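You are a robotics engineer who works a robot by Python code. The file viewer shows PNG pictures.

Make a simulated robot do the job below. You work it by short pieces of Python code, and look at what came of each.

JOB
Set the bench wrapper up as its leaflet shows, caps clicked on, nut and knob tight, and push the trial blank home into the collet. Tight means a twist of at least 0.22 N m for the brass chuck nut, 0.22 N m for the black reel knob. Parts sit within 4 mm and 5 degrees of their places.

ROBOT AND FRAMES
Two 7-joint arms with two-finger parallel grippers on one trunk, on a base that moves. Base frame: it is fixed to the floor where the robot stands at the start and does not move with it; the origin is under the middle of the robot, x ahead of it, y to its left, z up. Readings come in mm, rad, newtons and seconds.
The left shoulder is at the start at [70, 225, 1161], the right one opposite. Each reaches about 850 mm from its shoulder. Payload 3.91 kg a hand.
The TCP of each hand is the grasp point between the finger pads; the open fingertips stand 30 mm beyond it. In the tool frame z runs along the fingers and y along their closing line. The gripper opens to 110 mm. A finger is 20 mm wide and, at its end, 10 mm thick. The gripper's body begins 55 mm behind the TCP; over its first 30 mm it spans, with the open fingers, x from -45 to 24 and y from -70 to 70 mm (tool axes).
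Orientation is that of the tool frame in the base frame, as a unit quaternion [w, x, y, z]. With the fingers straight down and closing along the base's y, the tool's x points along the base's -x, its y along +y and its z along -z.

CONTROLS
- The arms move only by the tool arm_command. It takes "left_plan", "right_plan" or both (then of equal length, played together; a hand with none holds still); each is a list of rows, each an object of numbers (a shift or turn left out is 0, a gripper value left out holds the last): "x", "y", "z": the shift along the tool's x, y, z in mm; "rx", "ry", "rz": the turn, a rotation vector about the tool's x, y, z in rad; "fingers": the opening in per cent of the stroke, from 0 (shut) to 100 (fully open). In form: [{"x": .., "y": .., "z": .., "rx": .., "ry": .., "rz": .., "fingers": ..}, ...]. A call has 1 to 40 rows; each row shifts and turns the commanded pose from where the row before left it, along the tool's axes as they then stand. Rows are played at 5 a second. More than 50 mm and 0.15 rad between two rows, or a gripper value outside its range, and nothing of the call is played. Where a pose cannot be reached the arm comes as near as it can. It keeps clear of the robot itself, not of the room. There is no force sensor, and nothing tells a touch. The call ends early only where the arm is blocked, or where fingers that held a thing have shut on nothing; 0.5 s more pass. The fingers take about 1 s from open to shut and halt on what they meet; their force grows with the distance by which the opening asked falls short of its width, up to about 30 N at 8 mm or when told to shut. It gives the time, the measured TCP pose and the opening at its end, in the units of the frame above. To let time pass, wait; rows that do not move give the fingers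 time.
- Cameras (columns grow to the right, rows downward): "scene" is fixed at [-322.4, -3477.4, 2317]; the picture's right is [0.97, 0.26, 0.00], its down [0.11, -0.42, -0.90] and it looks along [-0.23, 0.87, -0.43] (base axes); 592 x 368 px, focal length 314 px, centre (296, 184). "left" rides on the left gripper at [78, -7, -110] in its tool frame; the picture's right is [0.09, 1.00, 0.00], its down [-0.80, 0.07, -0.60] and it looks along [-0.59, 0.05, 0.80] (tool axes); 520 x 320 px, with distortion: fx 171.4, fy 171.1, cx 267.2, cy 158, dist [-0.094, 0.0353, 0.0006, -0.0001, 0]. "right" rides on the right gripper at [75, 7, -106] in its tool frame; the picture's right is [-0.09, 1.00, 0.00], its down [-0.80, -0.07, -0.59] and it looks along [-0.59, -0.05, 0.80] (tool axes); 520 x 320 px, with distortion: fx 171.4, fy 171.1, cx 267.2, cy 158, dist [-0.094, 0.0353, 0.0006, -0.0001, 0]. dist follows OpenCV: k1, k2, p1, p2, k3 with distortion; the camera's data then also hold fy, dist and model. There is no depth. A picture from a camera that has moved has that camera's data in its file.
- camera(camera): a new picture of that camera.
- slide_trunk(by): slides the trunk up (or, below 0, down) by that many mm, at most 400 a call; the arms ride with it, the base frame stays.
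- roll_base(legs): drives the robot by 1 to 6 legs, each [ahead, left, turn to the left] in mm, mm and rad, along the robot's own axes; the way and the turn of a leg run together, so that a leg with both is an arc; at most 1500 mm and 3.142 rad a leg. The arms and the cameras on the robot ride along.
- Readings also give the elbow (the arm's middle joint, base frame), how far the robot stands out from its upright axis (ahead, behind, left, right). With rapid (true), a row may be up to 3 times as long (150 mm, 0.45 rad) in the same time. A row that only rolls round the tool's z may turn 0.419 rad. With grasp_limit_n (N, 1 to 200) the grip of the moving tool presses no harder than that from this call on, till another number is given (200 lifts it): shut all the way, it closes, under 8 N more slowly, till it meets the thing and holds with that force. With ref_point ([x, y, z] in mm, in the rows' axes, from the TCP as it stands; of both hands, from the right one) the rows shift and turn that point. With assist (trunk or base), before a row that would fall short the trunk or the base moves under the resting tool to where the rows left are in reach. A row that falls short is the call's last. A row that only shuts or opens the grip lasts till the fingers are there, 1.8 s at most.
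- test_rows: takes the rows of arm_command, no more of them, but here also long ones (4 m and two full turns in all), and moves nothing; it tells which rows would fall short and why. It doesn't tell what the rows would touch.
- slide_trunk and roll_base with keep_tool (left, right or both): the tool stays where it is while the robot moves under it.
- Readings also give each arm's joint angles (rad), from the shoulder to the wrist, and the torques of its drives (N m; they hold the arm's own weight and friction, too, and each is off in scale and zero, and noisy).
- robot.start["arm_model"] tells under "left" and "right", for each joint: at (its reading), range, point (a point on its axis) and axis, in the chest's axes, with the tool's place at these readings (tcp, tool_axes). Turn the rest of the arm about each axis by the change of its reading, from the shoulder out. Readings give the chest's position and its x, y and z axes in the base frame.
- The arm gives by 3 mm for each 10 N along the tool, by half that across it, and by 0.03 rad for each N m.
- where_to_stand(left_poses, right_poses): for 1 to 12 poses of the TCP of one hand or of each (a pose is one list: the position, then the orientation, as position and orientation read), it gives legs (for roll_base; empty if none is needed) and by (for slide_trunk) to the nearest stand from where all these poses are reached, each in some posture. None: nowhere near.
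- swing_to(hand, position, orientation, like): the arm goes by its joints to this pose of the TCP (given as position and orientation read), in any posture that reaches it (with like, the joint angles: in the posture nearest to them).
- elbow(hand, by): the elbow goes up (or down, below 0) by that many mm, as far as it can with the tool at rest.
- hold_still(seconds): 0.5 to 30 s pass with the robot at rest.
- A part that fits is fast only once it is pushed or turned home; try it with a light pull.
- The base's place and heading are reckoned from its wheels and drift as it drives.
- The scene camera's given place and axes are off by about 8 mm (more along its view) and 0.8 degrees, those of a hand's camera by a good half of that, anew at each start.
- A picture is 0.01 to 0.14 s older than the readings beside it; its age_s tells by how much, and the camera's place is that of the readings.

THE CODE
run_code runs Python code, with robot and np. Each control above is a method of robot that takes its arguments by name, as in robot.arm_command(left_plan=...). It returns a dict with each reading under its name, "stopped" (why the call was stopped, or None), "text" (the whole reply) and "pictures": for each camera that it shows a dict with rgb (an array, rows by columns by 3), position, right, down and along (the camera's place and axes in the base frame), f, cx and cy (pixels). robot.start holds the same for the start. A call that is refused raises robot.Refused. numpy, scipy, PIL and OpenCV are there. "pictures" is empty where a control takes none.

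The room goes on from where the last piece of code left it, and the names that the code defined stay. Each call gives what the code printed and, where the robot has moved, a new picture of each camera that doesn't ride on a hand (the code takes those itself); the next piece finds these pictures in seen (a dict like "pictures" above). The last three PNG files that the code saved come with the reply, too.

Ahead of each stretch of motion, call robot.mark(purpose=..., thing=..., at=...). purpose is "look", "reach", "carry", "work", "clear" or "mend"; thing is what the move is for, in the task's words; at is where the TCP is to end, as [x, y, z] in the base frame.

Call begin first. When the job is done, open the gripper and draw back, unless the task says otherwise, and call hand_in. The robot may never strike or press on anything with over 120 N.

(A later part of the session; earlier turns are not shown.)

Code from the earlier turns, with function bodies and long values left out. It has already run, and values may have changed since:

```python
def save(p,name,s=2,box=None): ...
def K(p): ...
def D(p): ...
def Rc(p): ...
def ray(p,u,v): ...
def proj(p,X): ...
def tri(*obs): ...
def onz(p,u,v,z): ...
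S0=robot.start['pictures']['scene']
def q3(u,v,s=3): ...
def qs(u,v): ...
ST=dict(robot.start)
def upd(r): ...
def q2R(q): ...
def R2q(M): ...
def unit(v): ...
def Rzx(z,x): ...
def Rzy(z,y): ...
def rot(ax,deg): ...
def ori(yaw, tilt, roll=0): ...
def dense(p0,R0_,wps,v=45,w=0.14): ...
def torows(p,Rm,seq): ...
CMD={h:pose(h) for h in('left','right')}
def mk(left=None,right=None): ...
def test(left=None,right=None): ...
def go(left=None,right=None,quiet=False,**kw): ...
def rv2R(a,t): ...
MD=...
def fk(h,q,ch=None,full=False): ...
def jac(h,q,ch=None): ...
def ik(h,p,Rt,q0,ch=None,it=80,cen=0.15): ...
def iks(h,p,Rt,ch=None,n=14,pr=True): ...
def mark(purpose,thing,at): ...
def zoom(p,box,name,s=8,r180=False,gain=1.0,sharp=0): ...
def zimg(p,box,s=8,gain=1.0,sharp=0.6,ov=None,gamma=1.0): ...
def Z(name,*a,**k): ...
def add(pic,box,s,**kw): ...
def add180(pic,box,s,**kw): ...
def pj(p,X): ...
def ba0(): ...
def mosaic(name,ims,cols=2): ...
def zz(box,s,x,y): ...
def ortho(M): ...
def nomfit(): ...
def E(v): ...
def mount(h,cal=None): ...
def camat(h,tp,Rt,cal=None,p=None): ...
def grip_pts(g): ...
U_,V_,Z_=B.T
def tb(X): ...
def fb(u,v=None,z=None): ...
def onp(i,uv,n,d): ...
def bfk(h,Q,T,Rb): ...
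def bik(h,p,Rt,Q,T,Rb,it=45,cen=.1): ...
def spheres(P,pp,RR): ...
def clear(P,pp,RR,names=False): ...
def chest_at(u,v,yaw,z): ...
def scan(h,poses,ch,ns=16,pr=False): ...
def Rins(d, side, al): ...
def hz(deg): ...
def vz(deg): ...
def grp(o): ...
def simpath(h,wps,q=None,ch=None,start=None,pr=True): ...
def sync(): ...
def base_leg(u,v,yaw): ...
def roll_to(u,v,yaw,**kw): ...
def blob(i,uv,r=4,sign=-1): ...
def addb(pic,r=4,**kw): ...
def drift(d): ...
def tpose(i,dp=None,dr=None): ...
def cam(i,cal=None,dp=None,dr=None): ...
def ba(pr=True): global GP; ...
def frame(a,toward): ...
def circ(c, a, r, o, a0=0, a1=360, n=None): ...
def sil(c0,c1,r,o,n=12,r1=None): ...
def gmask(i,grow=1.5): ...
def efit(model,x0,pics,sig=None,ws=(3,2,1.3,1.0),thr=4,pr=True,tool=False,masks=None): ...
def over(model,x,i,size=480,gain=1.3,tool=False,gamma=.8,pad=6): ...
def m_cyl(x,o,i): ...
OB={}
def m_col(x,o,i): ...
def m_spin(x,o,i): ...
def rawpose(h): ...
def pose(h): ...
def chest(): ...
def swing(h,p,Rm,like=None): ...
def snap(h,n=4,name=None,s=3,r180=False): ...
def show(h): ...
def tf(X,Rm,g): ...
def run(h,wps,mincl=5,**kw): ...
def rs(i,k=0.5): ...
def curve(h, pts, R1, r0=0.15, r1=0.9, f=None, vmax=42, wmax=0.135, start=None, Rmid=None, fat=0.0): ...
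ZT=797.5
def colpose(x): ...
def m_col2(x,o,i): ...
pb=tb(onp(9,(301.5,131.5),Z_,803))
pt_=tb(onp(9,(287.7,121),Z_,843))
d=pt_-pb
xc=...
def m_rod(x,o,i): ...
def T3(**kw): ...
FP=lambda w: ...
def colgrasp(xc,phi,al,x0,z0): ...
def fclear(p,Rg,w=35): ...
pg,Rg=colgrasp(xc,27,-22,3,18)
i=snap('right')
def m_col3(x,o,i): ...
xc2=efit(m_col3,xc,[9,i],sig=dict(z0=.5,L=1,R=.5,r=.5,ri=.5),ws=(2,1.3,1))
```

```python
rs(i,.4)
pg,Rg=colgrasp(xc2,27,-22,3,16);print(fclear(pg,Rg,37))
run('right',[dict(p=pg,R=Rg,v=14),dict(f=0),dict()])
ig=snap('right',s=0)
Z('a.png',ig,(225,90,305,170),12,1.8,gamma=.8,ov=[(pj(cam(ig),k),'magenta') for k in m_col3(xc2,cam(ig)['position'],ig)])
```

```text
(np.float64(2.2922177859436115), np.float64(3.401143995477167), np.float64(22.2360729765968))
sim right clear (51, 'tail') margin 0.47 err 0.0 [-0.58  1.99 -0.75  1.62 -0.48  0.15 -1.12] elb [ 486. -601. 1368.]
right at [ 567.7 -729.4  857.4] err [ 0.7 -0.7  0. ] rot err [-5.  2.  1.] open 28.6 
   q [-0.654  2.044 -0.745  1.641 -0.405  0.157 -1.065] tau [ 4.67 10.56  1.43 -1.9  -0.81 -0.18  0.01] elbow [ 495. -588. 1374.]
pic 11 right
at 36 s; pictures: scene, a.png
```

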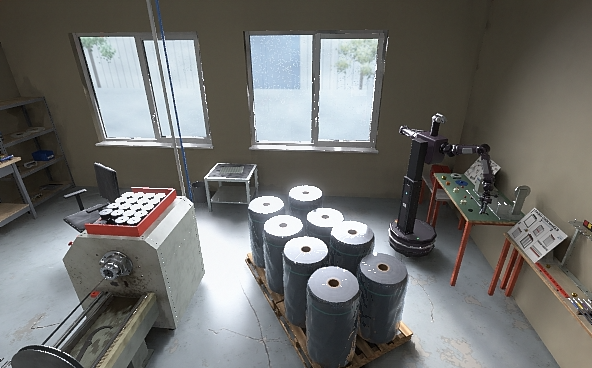

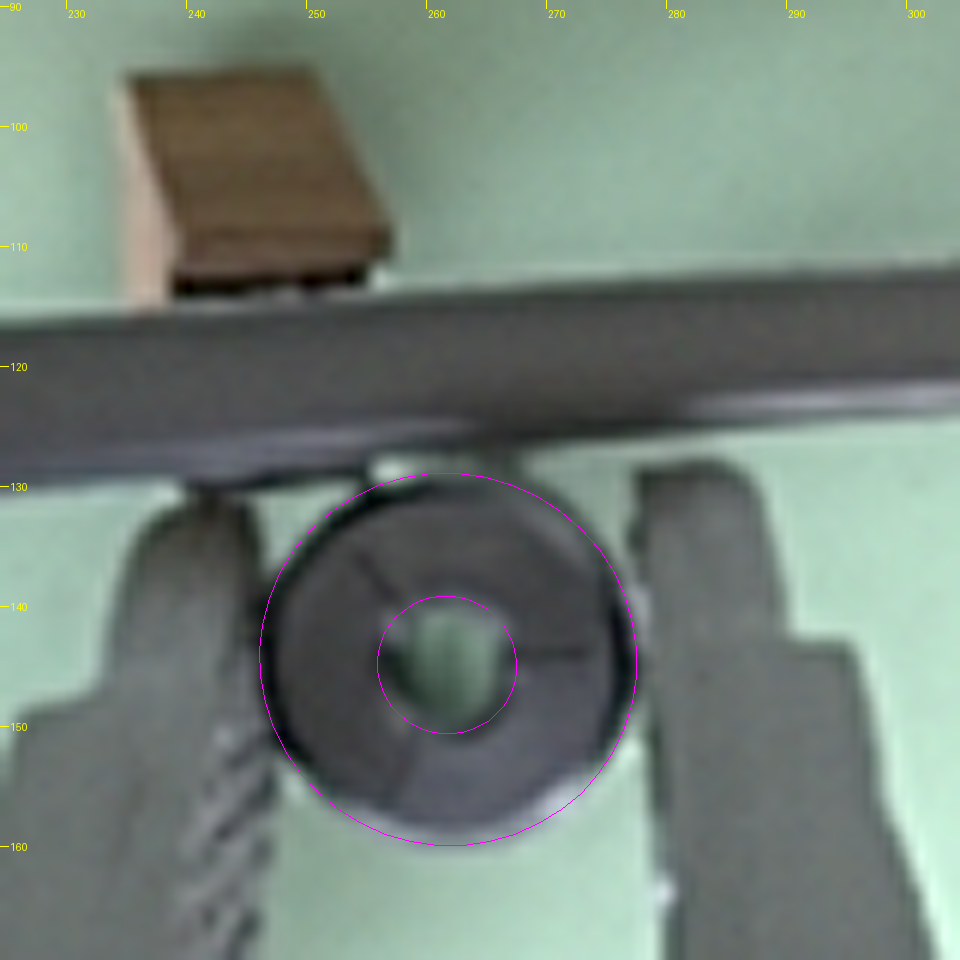

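```python
run('right',[dict(p=CMD['right'][0]+fb(-1,0,8),v=4,f=0),dict(n=4)])
i2=snap('right',s=0)
mosaic('a.png',[zimg(k,(237,120,287,170),14,1.8,gamma=.8) for k in(8,ig,i2)],2)
def m_hand(x,o,i):
    a=np.array([np.sin(np.radians(x['al'])),0,np.cos(np.radians(x['al']))]);return [circ(np.array([x['x'],x['y'],x['z']]),a,x['R'],o)]
for k in(8,ig,i2): efit(m_hand,dict(x=0,y=0,z=17,al=-25,R=14),[k],sig=dict(al=.01,R=.01),tool=True,ws=(2,1.3,1))
```

```text
sim right clear (53, 'tail') margin 0.51 err 0.0 [-0.53  2.   -0.79  1.64 -0.49  0.15 -1.13] elb [ 481. -602. 1375.]
right at [ 568.1 -727.6  866. ] err [2.1 1.  0.6] rot err [-1.  0.  1.] open 28.6 
   q [-0.628  2.066 -0.777  1.66  -0.393  0.166 -1.059] tau [ 4.32 11.22  1.33 -2.25 -1.19 -0.39  0.03] elbow [ 492. -585. 1379.]
pic 12 right
x=0.21(0.39) y=0.13(0.11) z=17.06(0.66) al=-25.00(0.01) R=14.00(0.01) | 8:n25,0.11
x=2.84(0.47) y=0.77(0.13) z=15.01(0.72) al=-25.00(0.01) R=14.00(0.01) | 11:n21,0.10
x=2.09(0.40) y=0.54(0.14) z=15.91(0.71) al=-25.00(0.01) R=14.00(0.01) | 12:n20,0.11
at 37 s; pictures: scene, a.png
```

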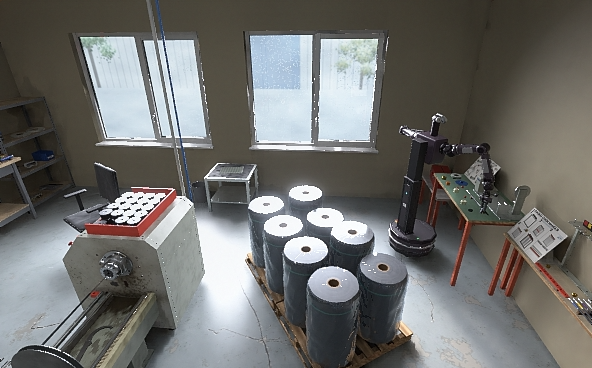

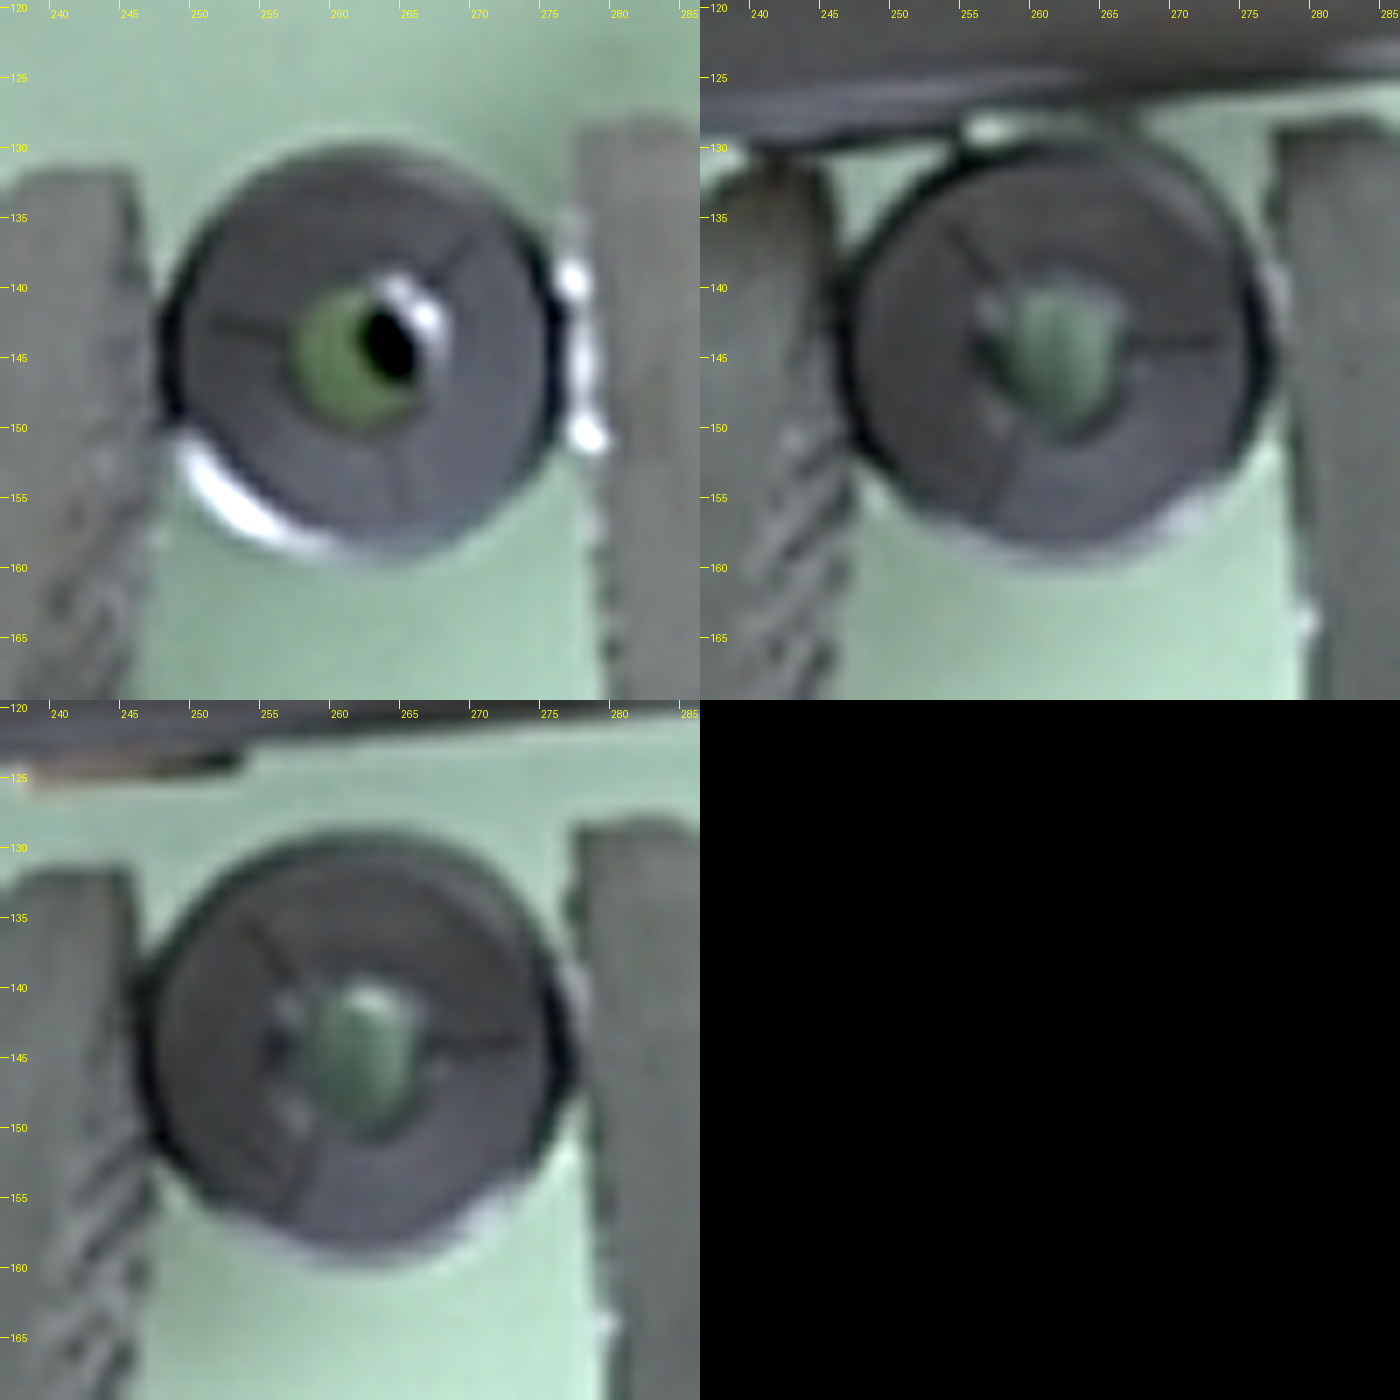

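```python
tp,tR=tpose(ig);b,a=colpose(xc2);col_ax=tR.T@-a;print(col_ax,tR.T@(b-tp),tR.T@(b+a*49.5-tp))
col_ax=np.array([-np.sin(np.radians(22)),0,np.cos(np.radians(22))]);col_top=np.array([3.5,.3,13.2]);col_tip=col_top+50*col_ax
rs(i2,.4)
Rci=Rins(V_,vz(-25),-22)
pv=tf(fb(706,-385,927),Rci,col_tip)
mark('carry','collet',tf(fb(735.4,-330,913.7),Rci,col_tip))
p0=CMD['right'][0]
run('right',curve('right',[p0+fb(-10,10,90),fb(590,-540,980),pv],Rci,.08,.85,vmax=30,wmax=.1,f=0))
iv=snap('right')
xs=efit(m_spin,OB['spin'],[iv],sig=dict(v=.3))
Z('a.png',iv,(215,70,315,180),9,1.5,ov=[(pj(cam(iv),k),'magenta') for k in m_spin(xs,cam(iv)['position'],iv)])
```

```text
[-0.374 -0.005  0.927] [-14.287  -0.041  56.634] [ 4.217  0.201 10.723]
sim right clear (73, 'tail') margin 0.00 err 157.6 [ 2.19  1.98 -2.57  1.51  0.    1.04 -0.3 ] elb [ 348. -666. 1209.]
right at [ 697.6 -445.8  931. ] err [-1.1  0.1  0.3] rot err [-1. -5. -1.] open 28.6 
   q [ 2.836  2.396 -2.557  1.201 -1.41   0.648 -1.208] tau [  4.24 -11.32   5.93   4.7   -0.27   0.77  -0.07] elbow [ 348. -586. 1073.]
pic 13 right
u=733.87(0.07) v=-354.93(0.30) z=915.39(0.08) ri=12.23(0.07) R=15.44(0.08) | 13:n88,0.17
at 43 s; pictures: scene, r.png, a.png
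```

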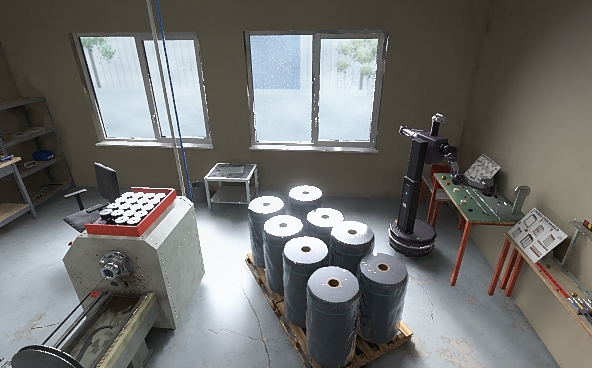

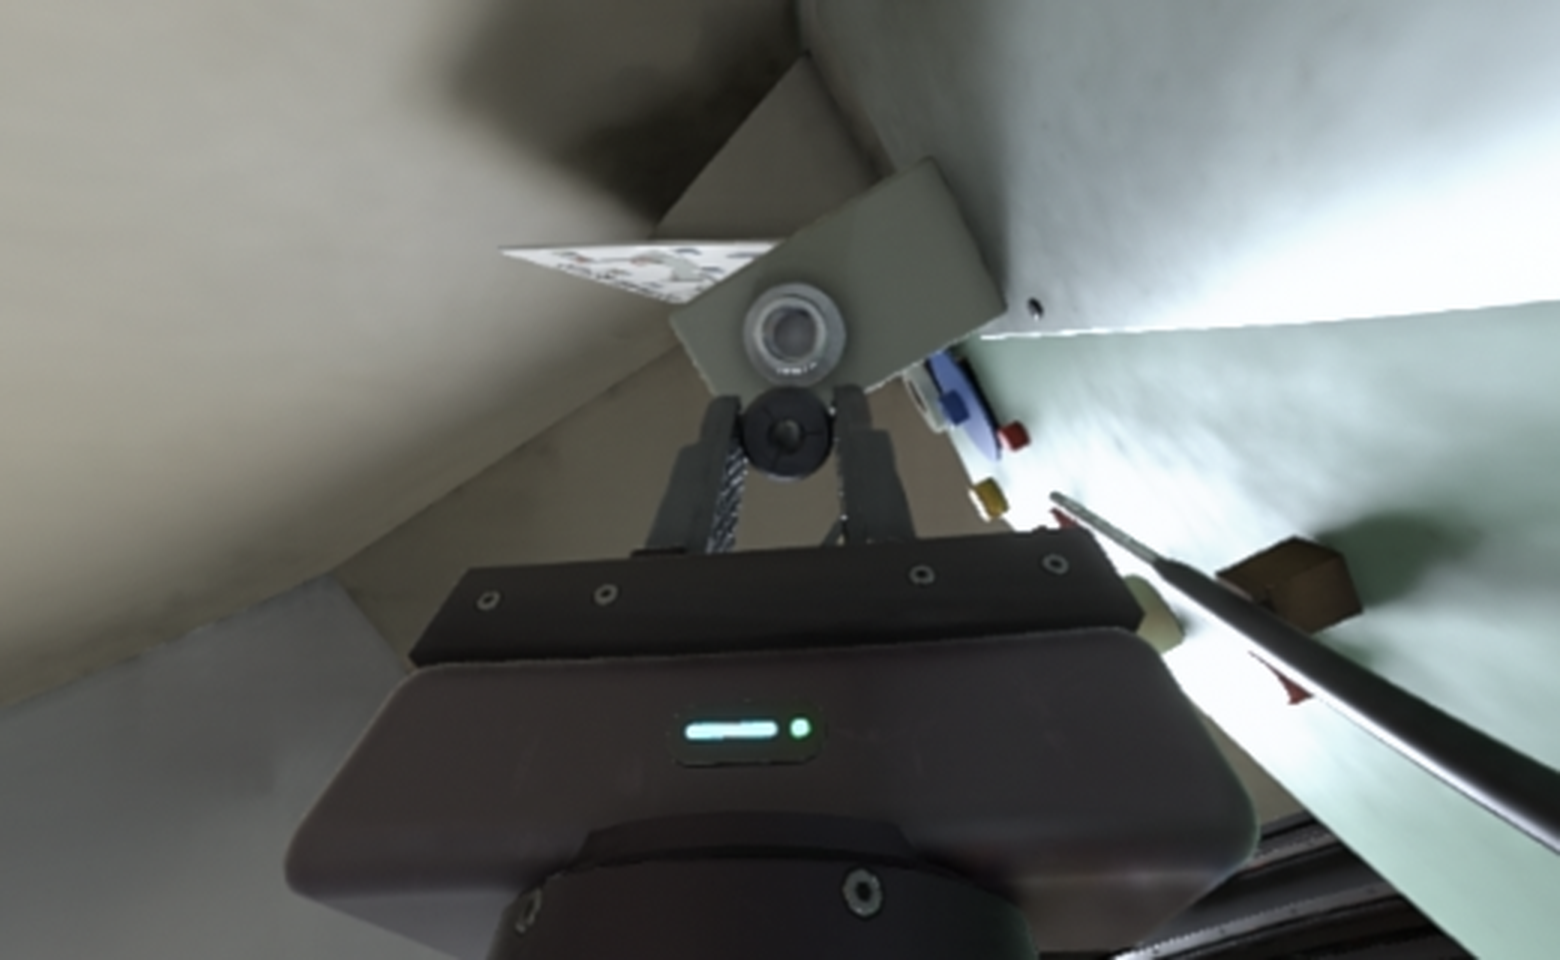

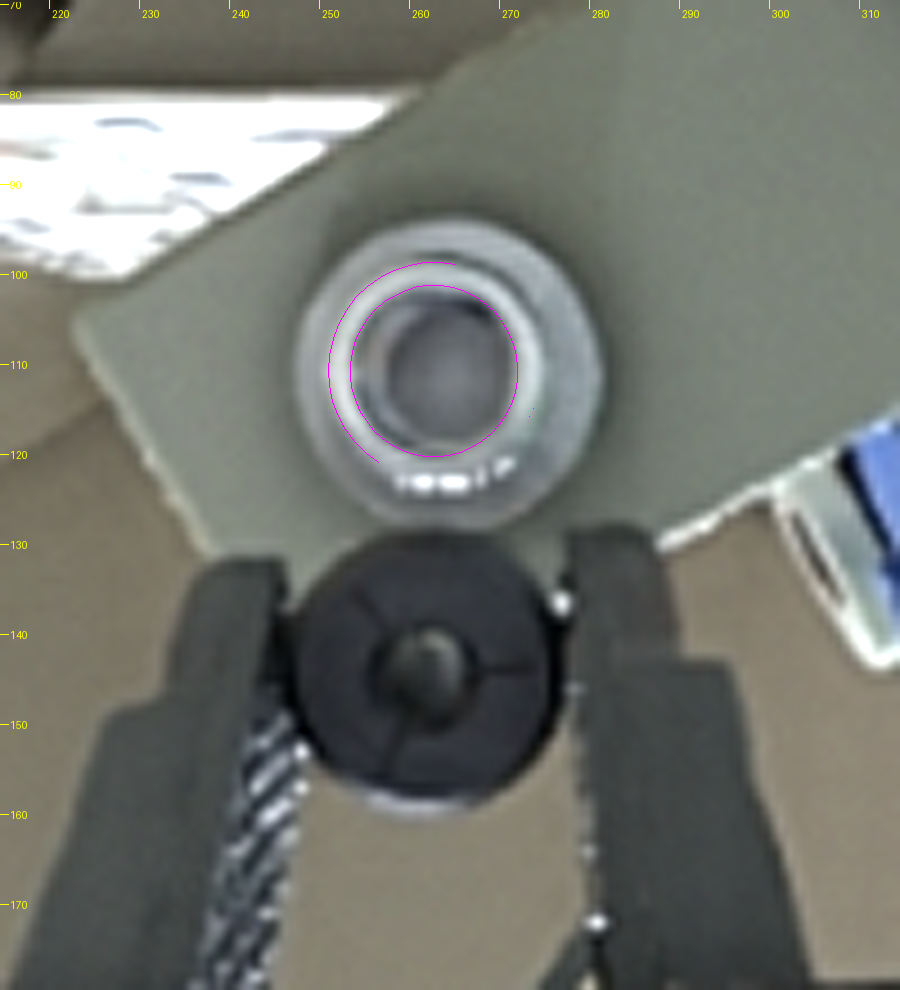

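```python
def m_head(x,o,i):
    v=-309;ln=lambda a,b,n=20:np.linspace(fb(a),fb(b),n)
    return [ln((x['u0'],v,820),(x['u0'],v,955)),ln((x['u1'],v,820),(x['u1'],v,960)),ln((700,v,x['z1']),(772,v,x['z1'])),circ(fb(x['uc'],-318,x['zc']),V_,x['rc'],o)]
cmask=lambda P:np.hypot(P[:,0]-262.3,P[:,1]-144.3)<17
H13=efit(m_head,dict(u0=692,u1=778,z1=967,uc=734,zc=915,rc=26),[iv],masks={iv:cmask})
SP=fb(xs['u'],xs['v'],xs['z'])
tp,tR=tpose(iv);d=SP-4*V_-(tp+tR@col_tip);print(tb(d),tb(tR@col_ax))
p1=CMD['right'][0]+d
test(right=[dict(p=p1),dict(p=p1+V_*45,v=10),dict(p=p1-V_*40)])
run('right',[dict(p=p1-V_*10,v=20),dict(p=p1,v=6),dict()])
i=snap('right',s=0)
H=efit(m_head,H13,[i],masks={i:cmask},sig=dict(rc=.01))
tp,tR=tpose(i);print('tip',tb(tp+tR@col_tip),'spindle',tb(SP),'shift',{k:round(H[k]-H13[k],2) for k in H})
Z('a.png',i,(205,60,345,190),8,1.5,ov=[(pj(cam(i),k),'magenta') for k in m_head(H,cam(i)['position'],i)])
```

```text
u0=690.75(0.21) u1=778.00(0.12) z1=969.63(0.15) uc=733.80(0.10) zc=915.65(0.11) rc=25.73(0.08) | 13:n78,0.10
[ 28.886  26.329 -11.89 ] [ 0.001  1.    -0.   ]
8 rows: right hand would fall short: row 1, 8 (row 1: joint 1, 3, 5 at its end (1 is at the shoulder); short by 17.0 mm and 0.0 rad; another posture of the arm reaches the last pose; with assist the robot looks for a place from which the rows are in reach)
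sim right clear (51, 'plate') margin 0.00 err 37.8 [ 2.97  2.43 -2.57  1.05 -1.46  0.53 -1.26] elb [ 368. -571. 1064.]
right hand would fall short: row 2 (row 2: joint 1, 3, 5 at its end (1 is at the shoulder); short by 17.0 mm and 0.0 rad; another posture of the arm reaches the last pose; with assist the robot looks for a place from which the rows are in reach)
Traceback (most recent call last):
  File "code39", line 11, in <module>
    run('right',[dict(p=p1-V_*10,v=20),dict(p=p1,v=6),dict()])
    ~~~^^^^^^^^^^^^^^^^^^^^^^^^^^^^^^^^^^^^^^^^^^^^^^^^^^^^^^^
  File "code28", line 28, in run
    if 'every row' not in t['text']: print(t['text']);raise RuntimeError('not in reach')
                                                      ^^^^^^^^^^^^^^^^^^^^^^^^^^^^^^^^^^
RuntimeError: not in reach
at 43 s; pictures: scene
```

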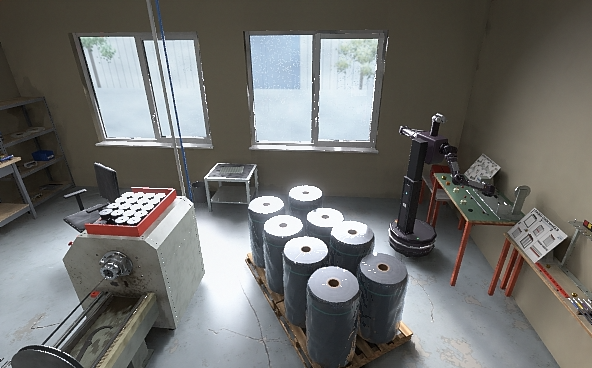

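```python
q=np.array(ST['right_joint angles']);c0=chest()
for dz in(0,-60,-120,60):
    for sd in(-25,-10,5):
        R_=Rins(V_,vz(sd),-22);Q,e,mg,P,pp,RR=bik('right',tf(SP-4*V_,R_,col_tip),R_,q[None],c0[0]+[0,0,dz],c0[1],it=150,cen=.05);print(dz,sd,Q[0].round(2),e.round(1),mg.round(2))
def jpath(h,q1,n=21):
    q0=np.array(ST[h+'_joint angles']);Q=q0+(np.array(q1)-q0)*np.linspace(0,1,n)[:,None];pp,RR,P,A=bfk(h,Q,*chest());print(tb(pp[::2]).round().tolist(),'clear',clear(P,pp,RR).min())
for s in iks('right',CMD['right'][0],Rci,n=20): jpath('right',s[0])
```

```text
0 -25 [ 2.97  2.43 -2.57  1.06 -1.45  0.54 -1.26] [32.8] [0.]
0 -10 [ 2.97  2.44 -2.57  0.99 -1.46  0.62 -1.57] [41.8] [0.]
0 5 [ 2.97  2.42 -2.57  0.88 -1.47  0.76 -1.92] [78.4] [0.]
-60 -25 [ 2.73  2.26 -2.57  1.41 -1.08  0.76 -0.86] [39.3] [0.]
-60 -10 [ 2.79  2.35 -2.57  1.35 -1.15  0.78 -1.19] [29.6] [0.]
-60 5 [ 2.88  2.39 -2.57  1.25 -1.25  0.82 -1.55] [32.] [0.]
-120 -25 [ 2.14  1.99 -2.46  1.66 -0.31  0.91 -0.26] [0.] [0.11]
-120 -10 [ 2.35  2.12 -2.54  1.63 -0.47  0.93 -0.64] [0.] [0.02]
-120 5 [ 2.52  2.22 -2.57  1.57 -0.65  0.96 -1.03] [11.2] [0.]
60 -25 [ 2.97  2.41 -2.57  0.73 -1.47  0.53 -1.53] [120.3] [0.]
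60 -10 [ 2.97  2.39 -2.57  0.66 -1.47  0.72 -1.84] [143.2] [0.]
60 5 [ 2.91  2.3  -2.57  0.93 -1.13  1.17 -1.81] [262.5] [0.]
   [-0.461  1.403 -0.56   1.354  0.806  0.961  0.244] margin 0.66 elbow [ 513. -573. 1221.]
   [-0.553  0.955  0.372  1.342 -0.863  0.945 -0.867] margin 0.60 elbow [ 438. -570. 1130.]
   [ 0.119  1.436 -1.269  1.296  1.041  0.884  0.4  ] margin 0.42 elbow [ 533. -560. 1225.]
   [-0.808  1.222  0.104  1.434  0.145  1.047 -0.197] margin 0.34 elbow [ 467. -590. 1199.]
   [2.861 1.72  2.353 1.334 0.898 0.935 0.306] margin 0.11 elbow [ 520. -568. 1223.]
[[695.0, -445.0, 933.0], [693.0, -569.0, 932.0], [700.0, -665.0, 970.0], [725.0, -714.0, 1025.0], [765.0, -711.0, 1072.0], [805.0, -667.0, 1089.0], [829.0, -599.0, 1075.0], [827.0, -530.0, 1039.0], [799.0, -475.0, 995.0], [754.0, -446.0, 957.0], [699.0, -446.0, 931.0]] clear 10.770400577689365
[[695.0, -445.0, 933.0], [685.0, -573.0, 968.0], [695.0, -643.0, 1035.0], [728.0, -649.0, 1100.0], [769.0, -601.0, 1134.0], [798.0, -524.0, 1130.0], [804.0, -445.0, 1097.0], [790.0, -385.0, 1054.0], [766.0, -361.0, 1009.0], [736.0, -380.0, 967.0], [699.0, -446.0, 931.0]] clear 59.97682878711501
[[695.0, -445.0, 933.0], [701.0, -549.0, 922.0], [710.0, -637.0, 941.0], [730.0, -693.0, 978.0], [760.0, -710.0, 1017.0], [791.0, -690.0, 1041.0], [814.0, -643.0, 1043.0], [818.0, -582.0, 1024.0], [798.0, -523.0, 992.0], [757.0, -475.0, 958.0], [699.0, -446.0, 931.0]] clear -15.27128083676621
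[[695.0, -445.0, 933.0], [687.0, -578.0, 951.0], [696.0, -665.0, 1009.0], [729.0, -688.0, 1073.0], [775.0, -653.0, 1111.0], [812.0, -581.0, 1110.0], [824.0, -500.0, 1076.0], [809.0, -434.0, 1030.0], [777.0, -399.0, 986.0], [739.0, -403.0, 951.0], [699.0, -446.0, 931.0]] clear 38.12688450421136
[[695.0, -445.0, 933.0], [788.0, -612.0, 1129.0], [720.0, -782.0, 1349.0], [506.0, -903.0, 1501.0], [224.0, -943.0, 1512.0], [-14.0, -904.0, 1369.0], [-109.0, -809.0, 1124.0], [-25.0, -693.0, 881.0], [202.0, -583.0, 740.0], [478.0, -499.0, 760.0], [699.0, -446.0, 931.0]] clear -27.0
at 43 s; pictures: none, as the robot has not moved
```

```python
def selfmotion(h,p_,R_,q,ch,step=.08,n=80,ev=6):
    lo,hi=MD[h]['rng'].T;q=bik(h,p_,R_,np.array(q)[None],*ch,it=100,cen=.05)[0][0];out=[]
    n0=np.linalg.svd(jac(h,q,ch))[2][-1]
    for sg in(-1,1):
        qq=q.copy();d=n0*sg;tr=[]
        for k in range(n):
            nn=np.linalg.svd(jac(h,qq,ch))[2][-1];d=nn*np.sign(nn@d);q2=qq+d*step
            if (q2<lo).any() or (q2>hi).any():break
            qq=bik(h,p_,R_,q2[None],*ch,it=3,cen=0)[0][0];tr.append(qq)
        out=tr[::-1]+[q] if sg<0 else out+tr
    for qq in out[::ev]+[out[-1]]: print(qq.round(2),tb(fk(h,qq,ch,True)[2][3]).round(),'mg %.2f'%np.minimum(qq-lo,hi-qq).min())
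for dz in(-130,-170):
    print(dz);selfmotion('right',CMD['right'][0],Rci,q,(c0[0]+[0,0,dz],c0[1]))
print('toolbox',tri((cam(0),*q3(1163,357)),(S0,*qs(425,440))),tri((cam(0),*q3(1465,420)),(S0,*qs(530,398))),pose('left')[0])
```

```text
-130
[ 2.75  2.39 -2.26  1.56 -1.43  0.6  -0.82] [ 330. -601.  955.] mg 0.03
[ 2.5   2.27 -2.29  1.63 -1.12  0.78 -0.68] [ 311. -634.  998.] mg 0.27
[ 2.25  2.18 -2.28  1.69 -0.79  0.89 -0.51] [ 303. -656. 1043.] mg 0.28
[ 2.    2.1  -2.25  1.73 -0.45  0.96 -0.32] [ 305. -669. 1084.] mg 0.32
[ 1.74  2.02 -2.18  1.75 -0.1   0.98 -0.13] [ 316. -675. 1121.] mg 0.38
[ 1.47  1.95 -2.09  1.74  0.23  0.98  0.05] [ 335. -675. 1152.] mg 0.48
[ 1.17  1.88 -1.94  1.72  0.51  0.95  0.22] [ 358. -670. 1176.] mg 0.63
[ 0.83  1.84 -1.73  1.7   0.74  0.91  0.34] [ 382. -663. 1192.] mg 0.72
[ 0.48  1.82 -1.49  1.67  0.93  0.85  0.44] [ 403. -654. 1203.] mg 0.54
[ 0.12  1.83 -1.24  1.64  1.09  0.79  0.52] [ 424. -644. 1211.] mg 0.38
[-0.24  1.86 -1.    1.61  1.25  0.71  0.6 ] [ 448. -629. 1218.] mg 0.21
[-0.6   1.93 -0.8   1.56  1.44  0.59  0.68] [ 479. -608. 1222.] mg 0.02
[-0.6   1.93 -0.8   1.56  1.44  0.59  0.68] [ 479. -608. 1222.] mg 0.02
-170
[ 2.74  2.37 -2.18  1.64 -1.43  0.61 -0.7 ] [ 332. -607.  922.] mg 0.03
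[ 2.46  2.26 -2.19  1.71 -1.12  0.78 -0.58] [ 309. -639.  966.] mg 0.30
[ 2.19  2.18 -2.15  1.76 -0.8   0.89 -0.42] [ 298. -660. 1012.] mg 0.39
[ 1.92  2.11 -2.09  1.79 -0.46  0.95 -0.24] [ 296. -671. 1055.] mg 0.45
[ 1.65  2.06 -2.01  1.81 -0.13  0.98 -0.06] [ 304. -676. 1095.] mg 0.51
[ 1.36  2.   -1.9   1.81  0.2   0.97  0.11] [ 321. -676. 1129.] mg 0.56
[ 1.05  1.96 -1.76  1.79  0.49  0.95  0.27] [ 344. -670. 1157.] mg 0.61
[ 0.72  1.93 -1.58  1.76  0.75  0.9   0.41] [ 370. -661. 1178.] mg 0.64
[ 0.38  1.92 -1.37  1.73  0.97  0.84  0.52] [ 397. -649. 1194.] mg 0.49
[ 0.02  1.95 -1.17  1.69  1.19  0.75  0.62] [ 426. -633. 1206.] mg 0.28
[-0.33  2.   -0.99  1.65  1.4   0.63  0.71] [ 460. -610. 1214.] mg 0.07
[-0.39  2.02 -0.96  1.64  1.44  0.61  0.72] [ 466. -605. 1215.] mg 0.03
toolbox (array([428.583, 255.631, 849.83 ]), array([90.396, 90.396])) (array([631.249, 838.712, 715.988]), array([13.09, 13.09])) [ 329.732  386.448 1030.2  ]
at 43 s; pictures: none, as the robot has not moved
```

```python
old=CMD['right']
upd(robot.slide_trunk(by=-130,keep_tool='right'));CMD['left']=pose('left');show('right')
iv=snap('right',s=0);rs(iv,.7)
xs=efit(m_spin,xs,[iv],sig=dict(v=.01),masks={iv:cmask})
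H13=efit(m_head,H13,[iv],masks={iv:cmask})
SP=fb(xs['u'],xs['v'],xs['z'])
tp,tR=tpose(iv);d=SP-4*V_-(tp+tR@col_tip);print(tb(d),tb(tR@col_ax))
p1=tf(SP-4*V_,Rci,col_tip)
test(right=[dict(p=p1,R=Rci),dict(p=p1+V_*45,v=10),dict(p=p1-V_*40)])
Z('a.png',iv,(205,60,345,190),8,1.5,ov=[(pj(cam(iv),k),'magenta') for k in m_head(H13,cam(iv)['position'],iv)+m_spin(xs,cam(iv)['position'],iv)])
```

```text
right at [ 698.8 -446.   931.1] err [ 0.1 -0.1  0.4] rot err [ 1. -3. -0.] open 28.6 
   q [ 2.766  2.419 -2.232  1.581 -1.464  0.574 -0.819] tau [  3.45 -11.22   6.39   4.4    0.92   0.7   -0.03] elbow [ 328. -596.  946.]
pic 14 right
code27:13: RuntimeWarning: invalid value encountered in sqrt
  return [c0+(c1-c0)*t+rr*(k*e1+s*np.sqrt(1-k*k)*e2) for s in(1,-1)]
u=735.04(0.06) v=-354.93(0.01) z=915.66(0.06) ri=12.25(0.06) R=12.24(0.06) | 14:n88,0.10
u0=689.81(0.18) u1=779.00(0.13) z1=969.83(0.15) uc=734.81(0.11) zc=915.79(0.11) rc=25.65(0.08) | 14:n78,0.11
[ 28.628  25.73  -12.353] [ 0.002  1.    -0.001]
8 rows: every row is in reach
at 45 s; pictures: scene, a.png
```

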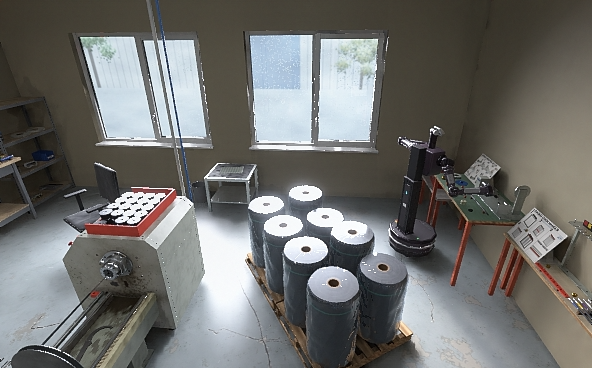

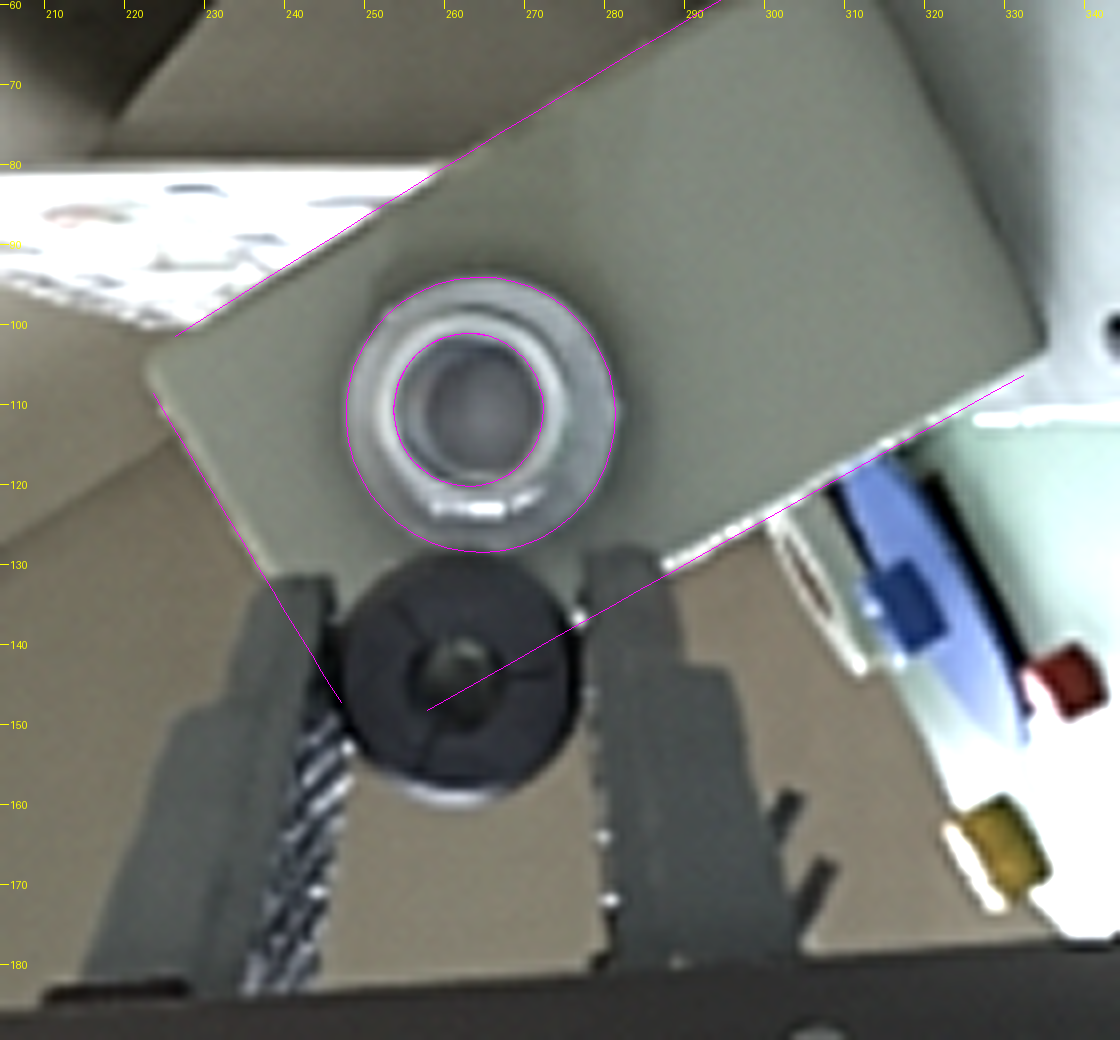

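```python
upd(robot.elbow(hand='right',by=225));show('right')
SP=fb(734.5,-355,915.4);p1=tf(SP-4*V_,Rci,col_tip)
run('right',[dict(p=p1-V_*10,R=Rci,v=20),dict(p=p1,v=6),dict()])
i=snap('right',s=0)
H=efit(m_head,H13,[i],masks={i:cmask},sig=dict(rc=.01))
tp,tR=tpose(i);print('tip',tb(tp+tR@col_tip),'spindle',tb(SP),'shift',{k:round(H[k]-H13[k],2) for k in H})
Z('a.png',i,(205,60,345,190),8,1.5,ov=[(pj(cam(i),k),'magenta') for k in m_head(H,cam(i)['position'],i)])
```

```text
right at [ 698.9 -445.8  931.1] err [ 0.  -0.1 -0.4] rot err [ 2. -2.  1.] open 28.6 
   q [ 1.267  1.916 -1.99   1.751  0.415  0.955  0.152] tau [ 3.09  3.63  7.72  0.52  2.69 -0.04  0.  ] elbow [ 346. -675. 1169.]
sim right clear (56, 'plate') margin 0.53 err 0.0 [ 1.24  1.77 -1.99  1.67  0.49  0.89  0.21] elb [ 388. -665. 1160.]
right at [ 726.9 -420.7  919.4] err [-0.3 -0.7  0.3] rot err [-0.  0.  0.] open 28.6 
   q [ 1.302  1.798 -2.023  1.693  0.44   0.887  0.175] tau [ 4.08  3.42  7.92  0.64  2.85 -0.02 -0.01] elbow [ 378. -667. 1158.]
pic 15 right
u0=691.36(0.34) u1=779.16(0.13) z1=969.80(0.20) uc=734.48(0.13) zc=916.31(0.15) rc=25.65(0.01) | 15:n53,0.12
tip [ 734.209 -358.685  915.692] spindle [ 734.5 -355.   915.4] shift {'u0': np.float64(1.55), 'u1': np.float64(0.16), 'z1': np.float64(-0.03), 'uc': np.float64(-0.33), 'zc': np.float64(0.53), 'rc': np.float64(0.0)}
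at 49 s; pictures: scene, a.png
```

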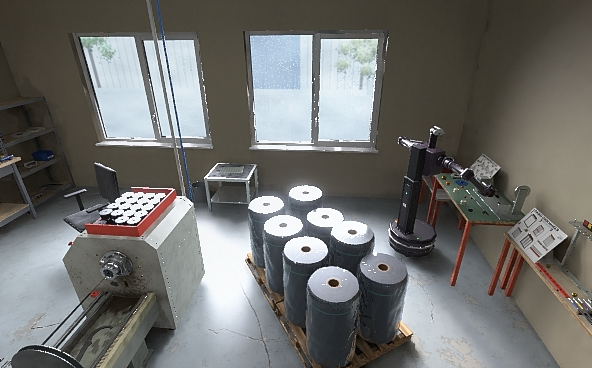

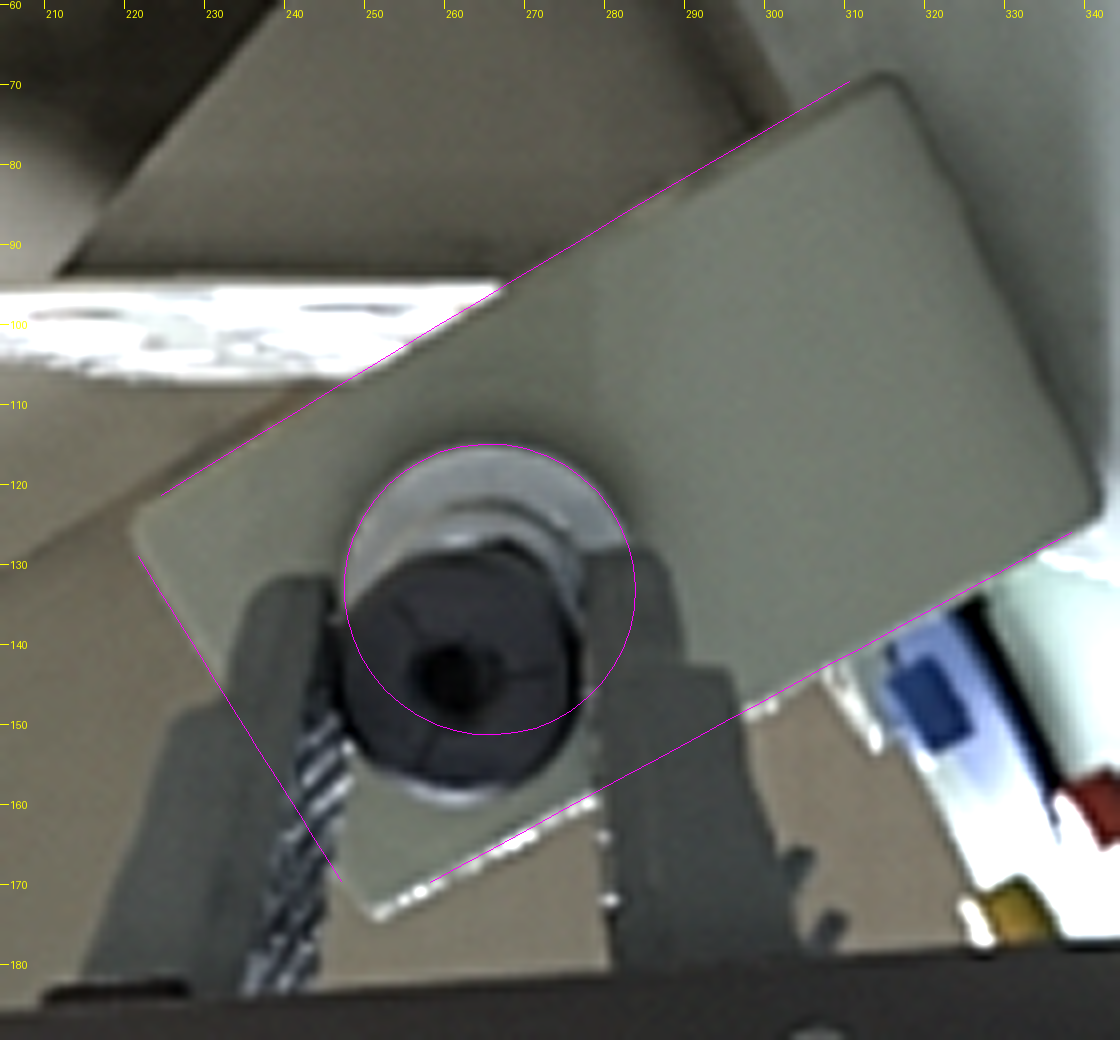

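```python
def tau(h): return np.array(ST[h+'_joint torques'])
def force(h,t0):
    J=jac(h,np.array(ST[h+'_joint angles']));w=1/np.array([.6,.6,.4,.4,.15,.15,.05]);A=np.c_[J[:3].T/1000,J[3:].T]*w[:,None]
    F=np.linalg.lstsq(np.r_[A,np.c_[np.zeros((3,3)),np.eye(3)/.3]],np.r_[(tau(h)-t0)*w,0,0,0],rcond=None)[0];print('   push (u,v,z)',tb(F[:3]).round(1),'twist',tb(F[3:]).round(2));return tb(F[:3])
t0=tau('right');mark('work','collet',p1+V_*31)
run('right',[dict(p=p1+V_*10+U_*.4,v=2.5)]);F=force('right',t0)
if abs(F[1])<5 and abs((pose('right')[0]-CMD['right'][0])@V_)<2.2:
    run('right',[dict(p=p1+V_*30+U_*.4,v=4)]);force('right',t0)
i=snap('right',s=0);Z('a.png',i,(205,80,325,190),8,1.5)
```

```text
sim right clear (56, 'plate') margin 0.54 err 0.0 [ 1.22  1.76 -1.97  1.69  0.48  0.86  0.2 ] elb [ 390. -664. 1161.]
right at [ 726.5 -411.1  918.1] err [-1.1 -1.2 -1. ] rot err [ 0. -5. -4.] open 28.6 
   q [ 1.295  1.792 -2.014  1.714  0.431  0.86   0.164] tau [ 3.74  3.58  8.06  0.98  2.75  0.21 -0.03] elbow [ 383. -668. 1156.]
   push (u,v,z) [-1.1 -0.   0.4] twist [-0.1   0.03  0.04]
sim right clear (56, 'plate') margin 0.56 err 0.0 [ 1.21  1.75 -1.95  1.73  0.45  0.81  0.18] elb [ 395. -663. 1160.]
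right at [ 727.5 -389.9  919. ] err [-0.1  0.  -0.1] rot err [-1. -1. -1.] open 28.6 
   q [ 1.286  1.773 -1.998  1.749  0.41   0.812  0.147] tau [4.31 3.87 8.01 0.66 2.92 0.11 0.04] elbow [ 387. -666. 1155.]
   push (u,v,z) [-0.8 -0.8  1. ] twist [-0.    0.05 -0.  ]
pic 16 right
at 52 s; pictures: scene, a.png
```

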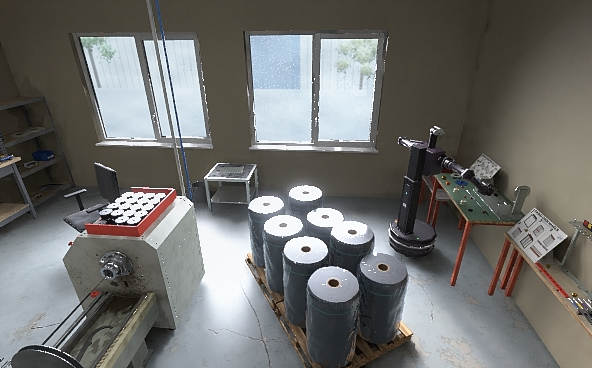

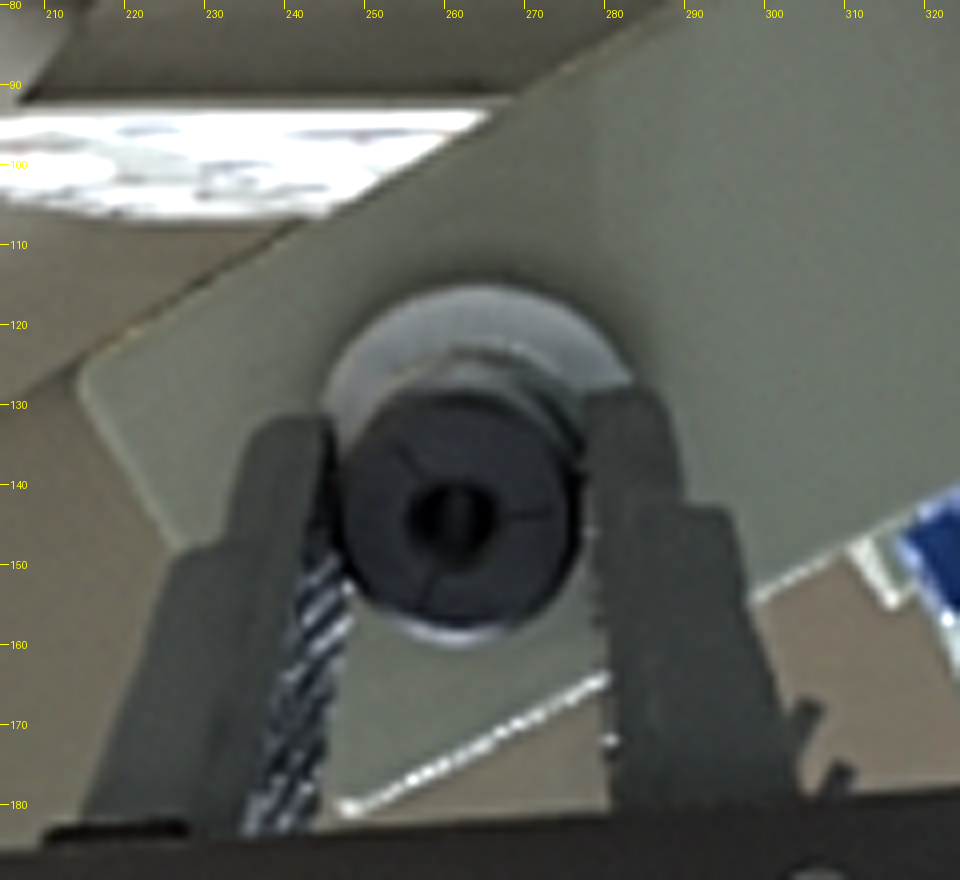

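```python
p2=CMD['right'][0];corner=np.array([-10,0,30.])
mark('work','collet',p2-V_*7)
run('right',[dict(f=37),dict(p=p2-V_*25,v=13),dict(f=12)]);t0=tau('right')
def press(h,d,first,maxd,Fmax,step=1.5,t0=None,v=4,pt=(0,0,0)):
    p0=CMD[h][0].copy();t0=tau(h) if t0 is None else t0;s=first
    while True:
        r=go(**{h:[dict(p=p0+d*s,v=v)]},quiet=True);p_,R_=pose(h)
        print('s %.1f lag %.1f pt'%(s,(CMD[h][0]-p_)@d),tb(p_+R_@np.array(pt,float)).round(1),'open',ST[h+'_opening'],end='');F=force(h,t0)
        if r['stopped'] or fb(F)@d>Fmax or s>=maxd: return s
        s=min(maxd,s+step)
press('right',V_,12,24,6,2,pt=corner)
```

```text
sim right clear (56, 'plate') margin 0.57 err 0.0 [ 1.23  1.77 -1.98  1.68  0.49  0.87  0.21] elb [ 389. -664. 1161.]
right at [ 728.2 -414.6  919.3] err [0.6 0.3 0.2] rot err [-0.  1. -1.] open 12.1 
   q [ 1.285  1.787 -2.011  1.698  0.445  0.873  0.178] tau [ 3.76  3.07  7.44  0.28  2.3  -0.08  0.  ] elbow [ 383. -666. 1155.]
s 12.0 lag 0.1 pt [ 729.3 -371.5  918.8] open 12.1   push (u,v,z) [-0.8  0.4  0.8] twist [-0.2   0.06 -0.09]
s 14.0 lag 0.0 pt [ 728.2 -369.4  917.2] open 12.1   push (u,v,z) [-0.7  0.3  0.2] twist [ 0.02  0.   -0.13]
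s 16.0 lag 0.1 pt [ 730.2 -367.5  919.2] open 12.1   push (u,v,z) [-1.1  0.1  1.2] twist [-0.21  0.04 -0.11]
s 18.0 lag 2.1 pt [ 730.2 -367.5  919.2] open 12.1   push (u,v,z) [-1.   2.1  0.6] twist [-0.15  0.   -0.11]
s 20.0 lag 4.0 pt [ 730.2 -367.4  919.2] open 12.1   push (u,v,z) [1.4 4.6 0.3] twist [-0.09  0.07  0.05]
s 22.0 lag 6.0 pt [ 730.2 -367.4  919.2] open 12.1   push (u,v,z) [ 1.6  8.3 -1.2] twist [-0.18  0.   -0.06]
at 58 s; pictures: scene
```

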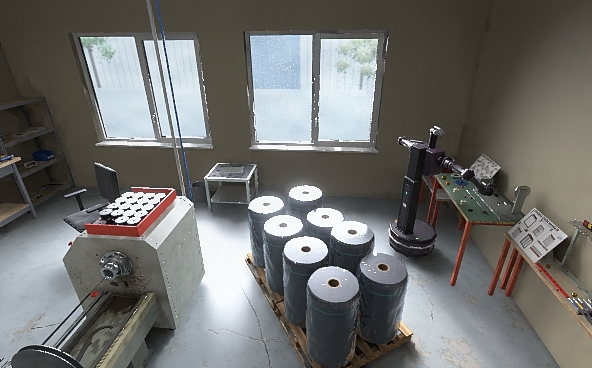

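```python
def simpath(h,wps,q=None,ch=None,start=None,pr=True,cen=.004):
    ch=ch or chest();q=np.array(ST[h+'_joint angles'] if q is None else q,float)[None];st=start or CMD[h]
    seq=dense(*st,[dict(w,v=min(w.get('v',20),20),w=.07) for w in wps]);mc=(1e9,'');mm=9;me=0
    for p_,R_,f in seq:
        q,e,mg,P,pp,RR=bik(h,p_,R_,q,*ch,it=8,cen=cen);c,nm=clear(P,pp,RR,True);mc=min(mc,(round(c[0]),nm[0]));mm=min(mm,mg[0]);me=max(me,e[0])
    if pr:print('sim',h,'clear',mc,'margin %.2f err %.1f'%(mm,me),q[0].round(2),'elb',tb(P[0,3]).round())
    return q[0]
OB['brass']=efit(m_cyl,OB['brass'],[0,1,9,14])
nb=fb(OB['brass']['u'],OB['brass']['v'],ZT);p0=CMD['right'][0]
for sd in(40,80):
  Rn=Rins(-Z_,hz(sd),0);pn=nb+Z_*35
  for dz in(0,60):
    c0=chest();ch=(c0[0]+[0,0,dz],c0[1])
    w1=curve('right',[p0-V_*60,fb(600,-400,1000),fb(500,-100,960),pn+Z_*55],Rn,.1,.8,f=66)
    q1=simpath('right',w1+[dict(p=pn)],ch=ch)
    Rni=Rins(V_,vz(90),0);pv=fb(734.5,-425,890)
    w2=curve('right',[pn+Z_*110,fb(540,-300,960),fb(640,-440,920),pv],Rni,.2,.9,start=(pn,Rn))
    q2=simpath('right',w2,q=q1,start=(pn,Rn),ch=ch)
  test(right=w1+[dict(p=pn)])
```

```text
u=463.00(0.11) v=22.08(0.21) zt=827.58(0.24) zb=799.60(0.29) r=22.90(0.12) | 0:n49,0.20 1:n53,0.11 9:n53,0.25 14:n54,0.64
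sim right clear (57, 'plate') margin 0.00 err 263.8 [-1.15  2.57  1.17  1.89 -1.09  0.12 -0.04] elb [ 582. -411. 1254.]
sim right clear (32, 'plate') margin 0.00 err 251.3 [-0.15  1.33 -0.26  1.23 -0.36  1.44 -2.4 ] elb [ 430. -639. 1074.]
sim right clear (57, 'plate') margin 0.00 err 20.4 [ 1.48 -0.01 -1.86  1.52 -1.27 -0.07 -0.3 ] elb [ 561. -233. 1182.]
sim right clear (24, 'disc') margin 0.00 err 314.0 [ 2.48  1.87 -2.57  1.34 -0.29  1.46 -2.48] elb [ 404. -653. 1147.]
24 rows: every row is in reach
sim right clear (57, 'plate') margin 0.00 err 263.8 [-1.15  2.57  1.17  1.89 -1.09  0.12 -0.74] elb [ 582. -411. 1254.]
sim right clear (32, 'plate') margin 0.00 err 251.4 [-0.14  1.33 -0.26  1.23 -0.37  1.44 -2.41] elb [ 430. -639. 1074.]
sim right clear (57, 'plate') margin 0.00 err 17.5 [ 1.48 -0.01 -1.86  1.52 -1.27 -0.07 -1.  ] elb [ 561. -233. 1182.]
sim right clear (24, 'disc') margin 0.00 err 314.0 [ 2.48  1.87 -2.57  1.34 -0.29  1.46 -2.48] elb [ 404. -653. 1147.]
27 rows: every row is in reach
at 58 s; pictures: scene
```

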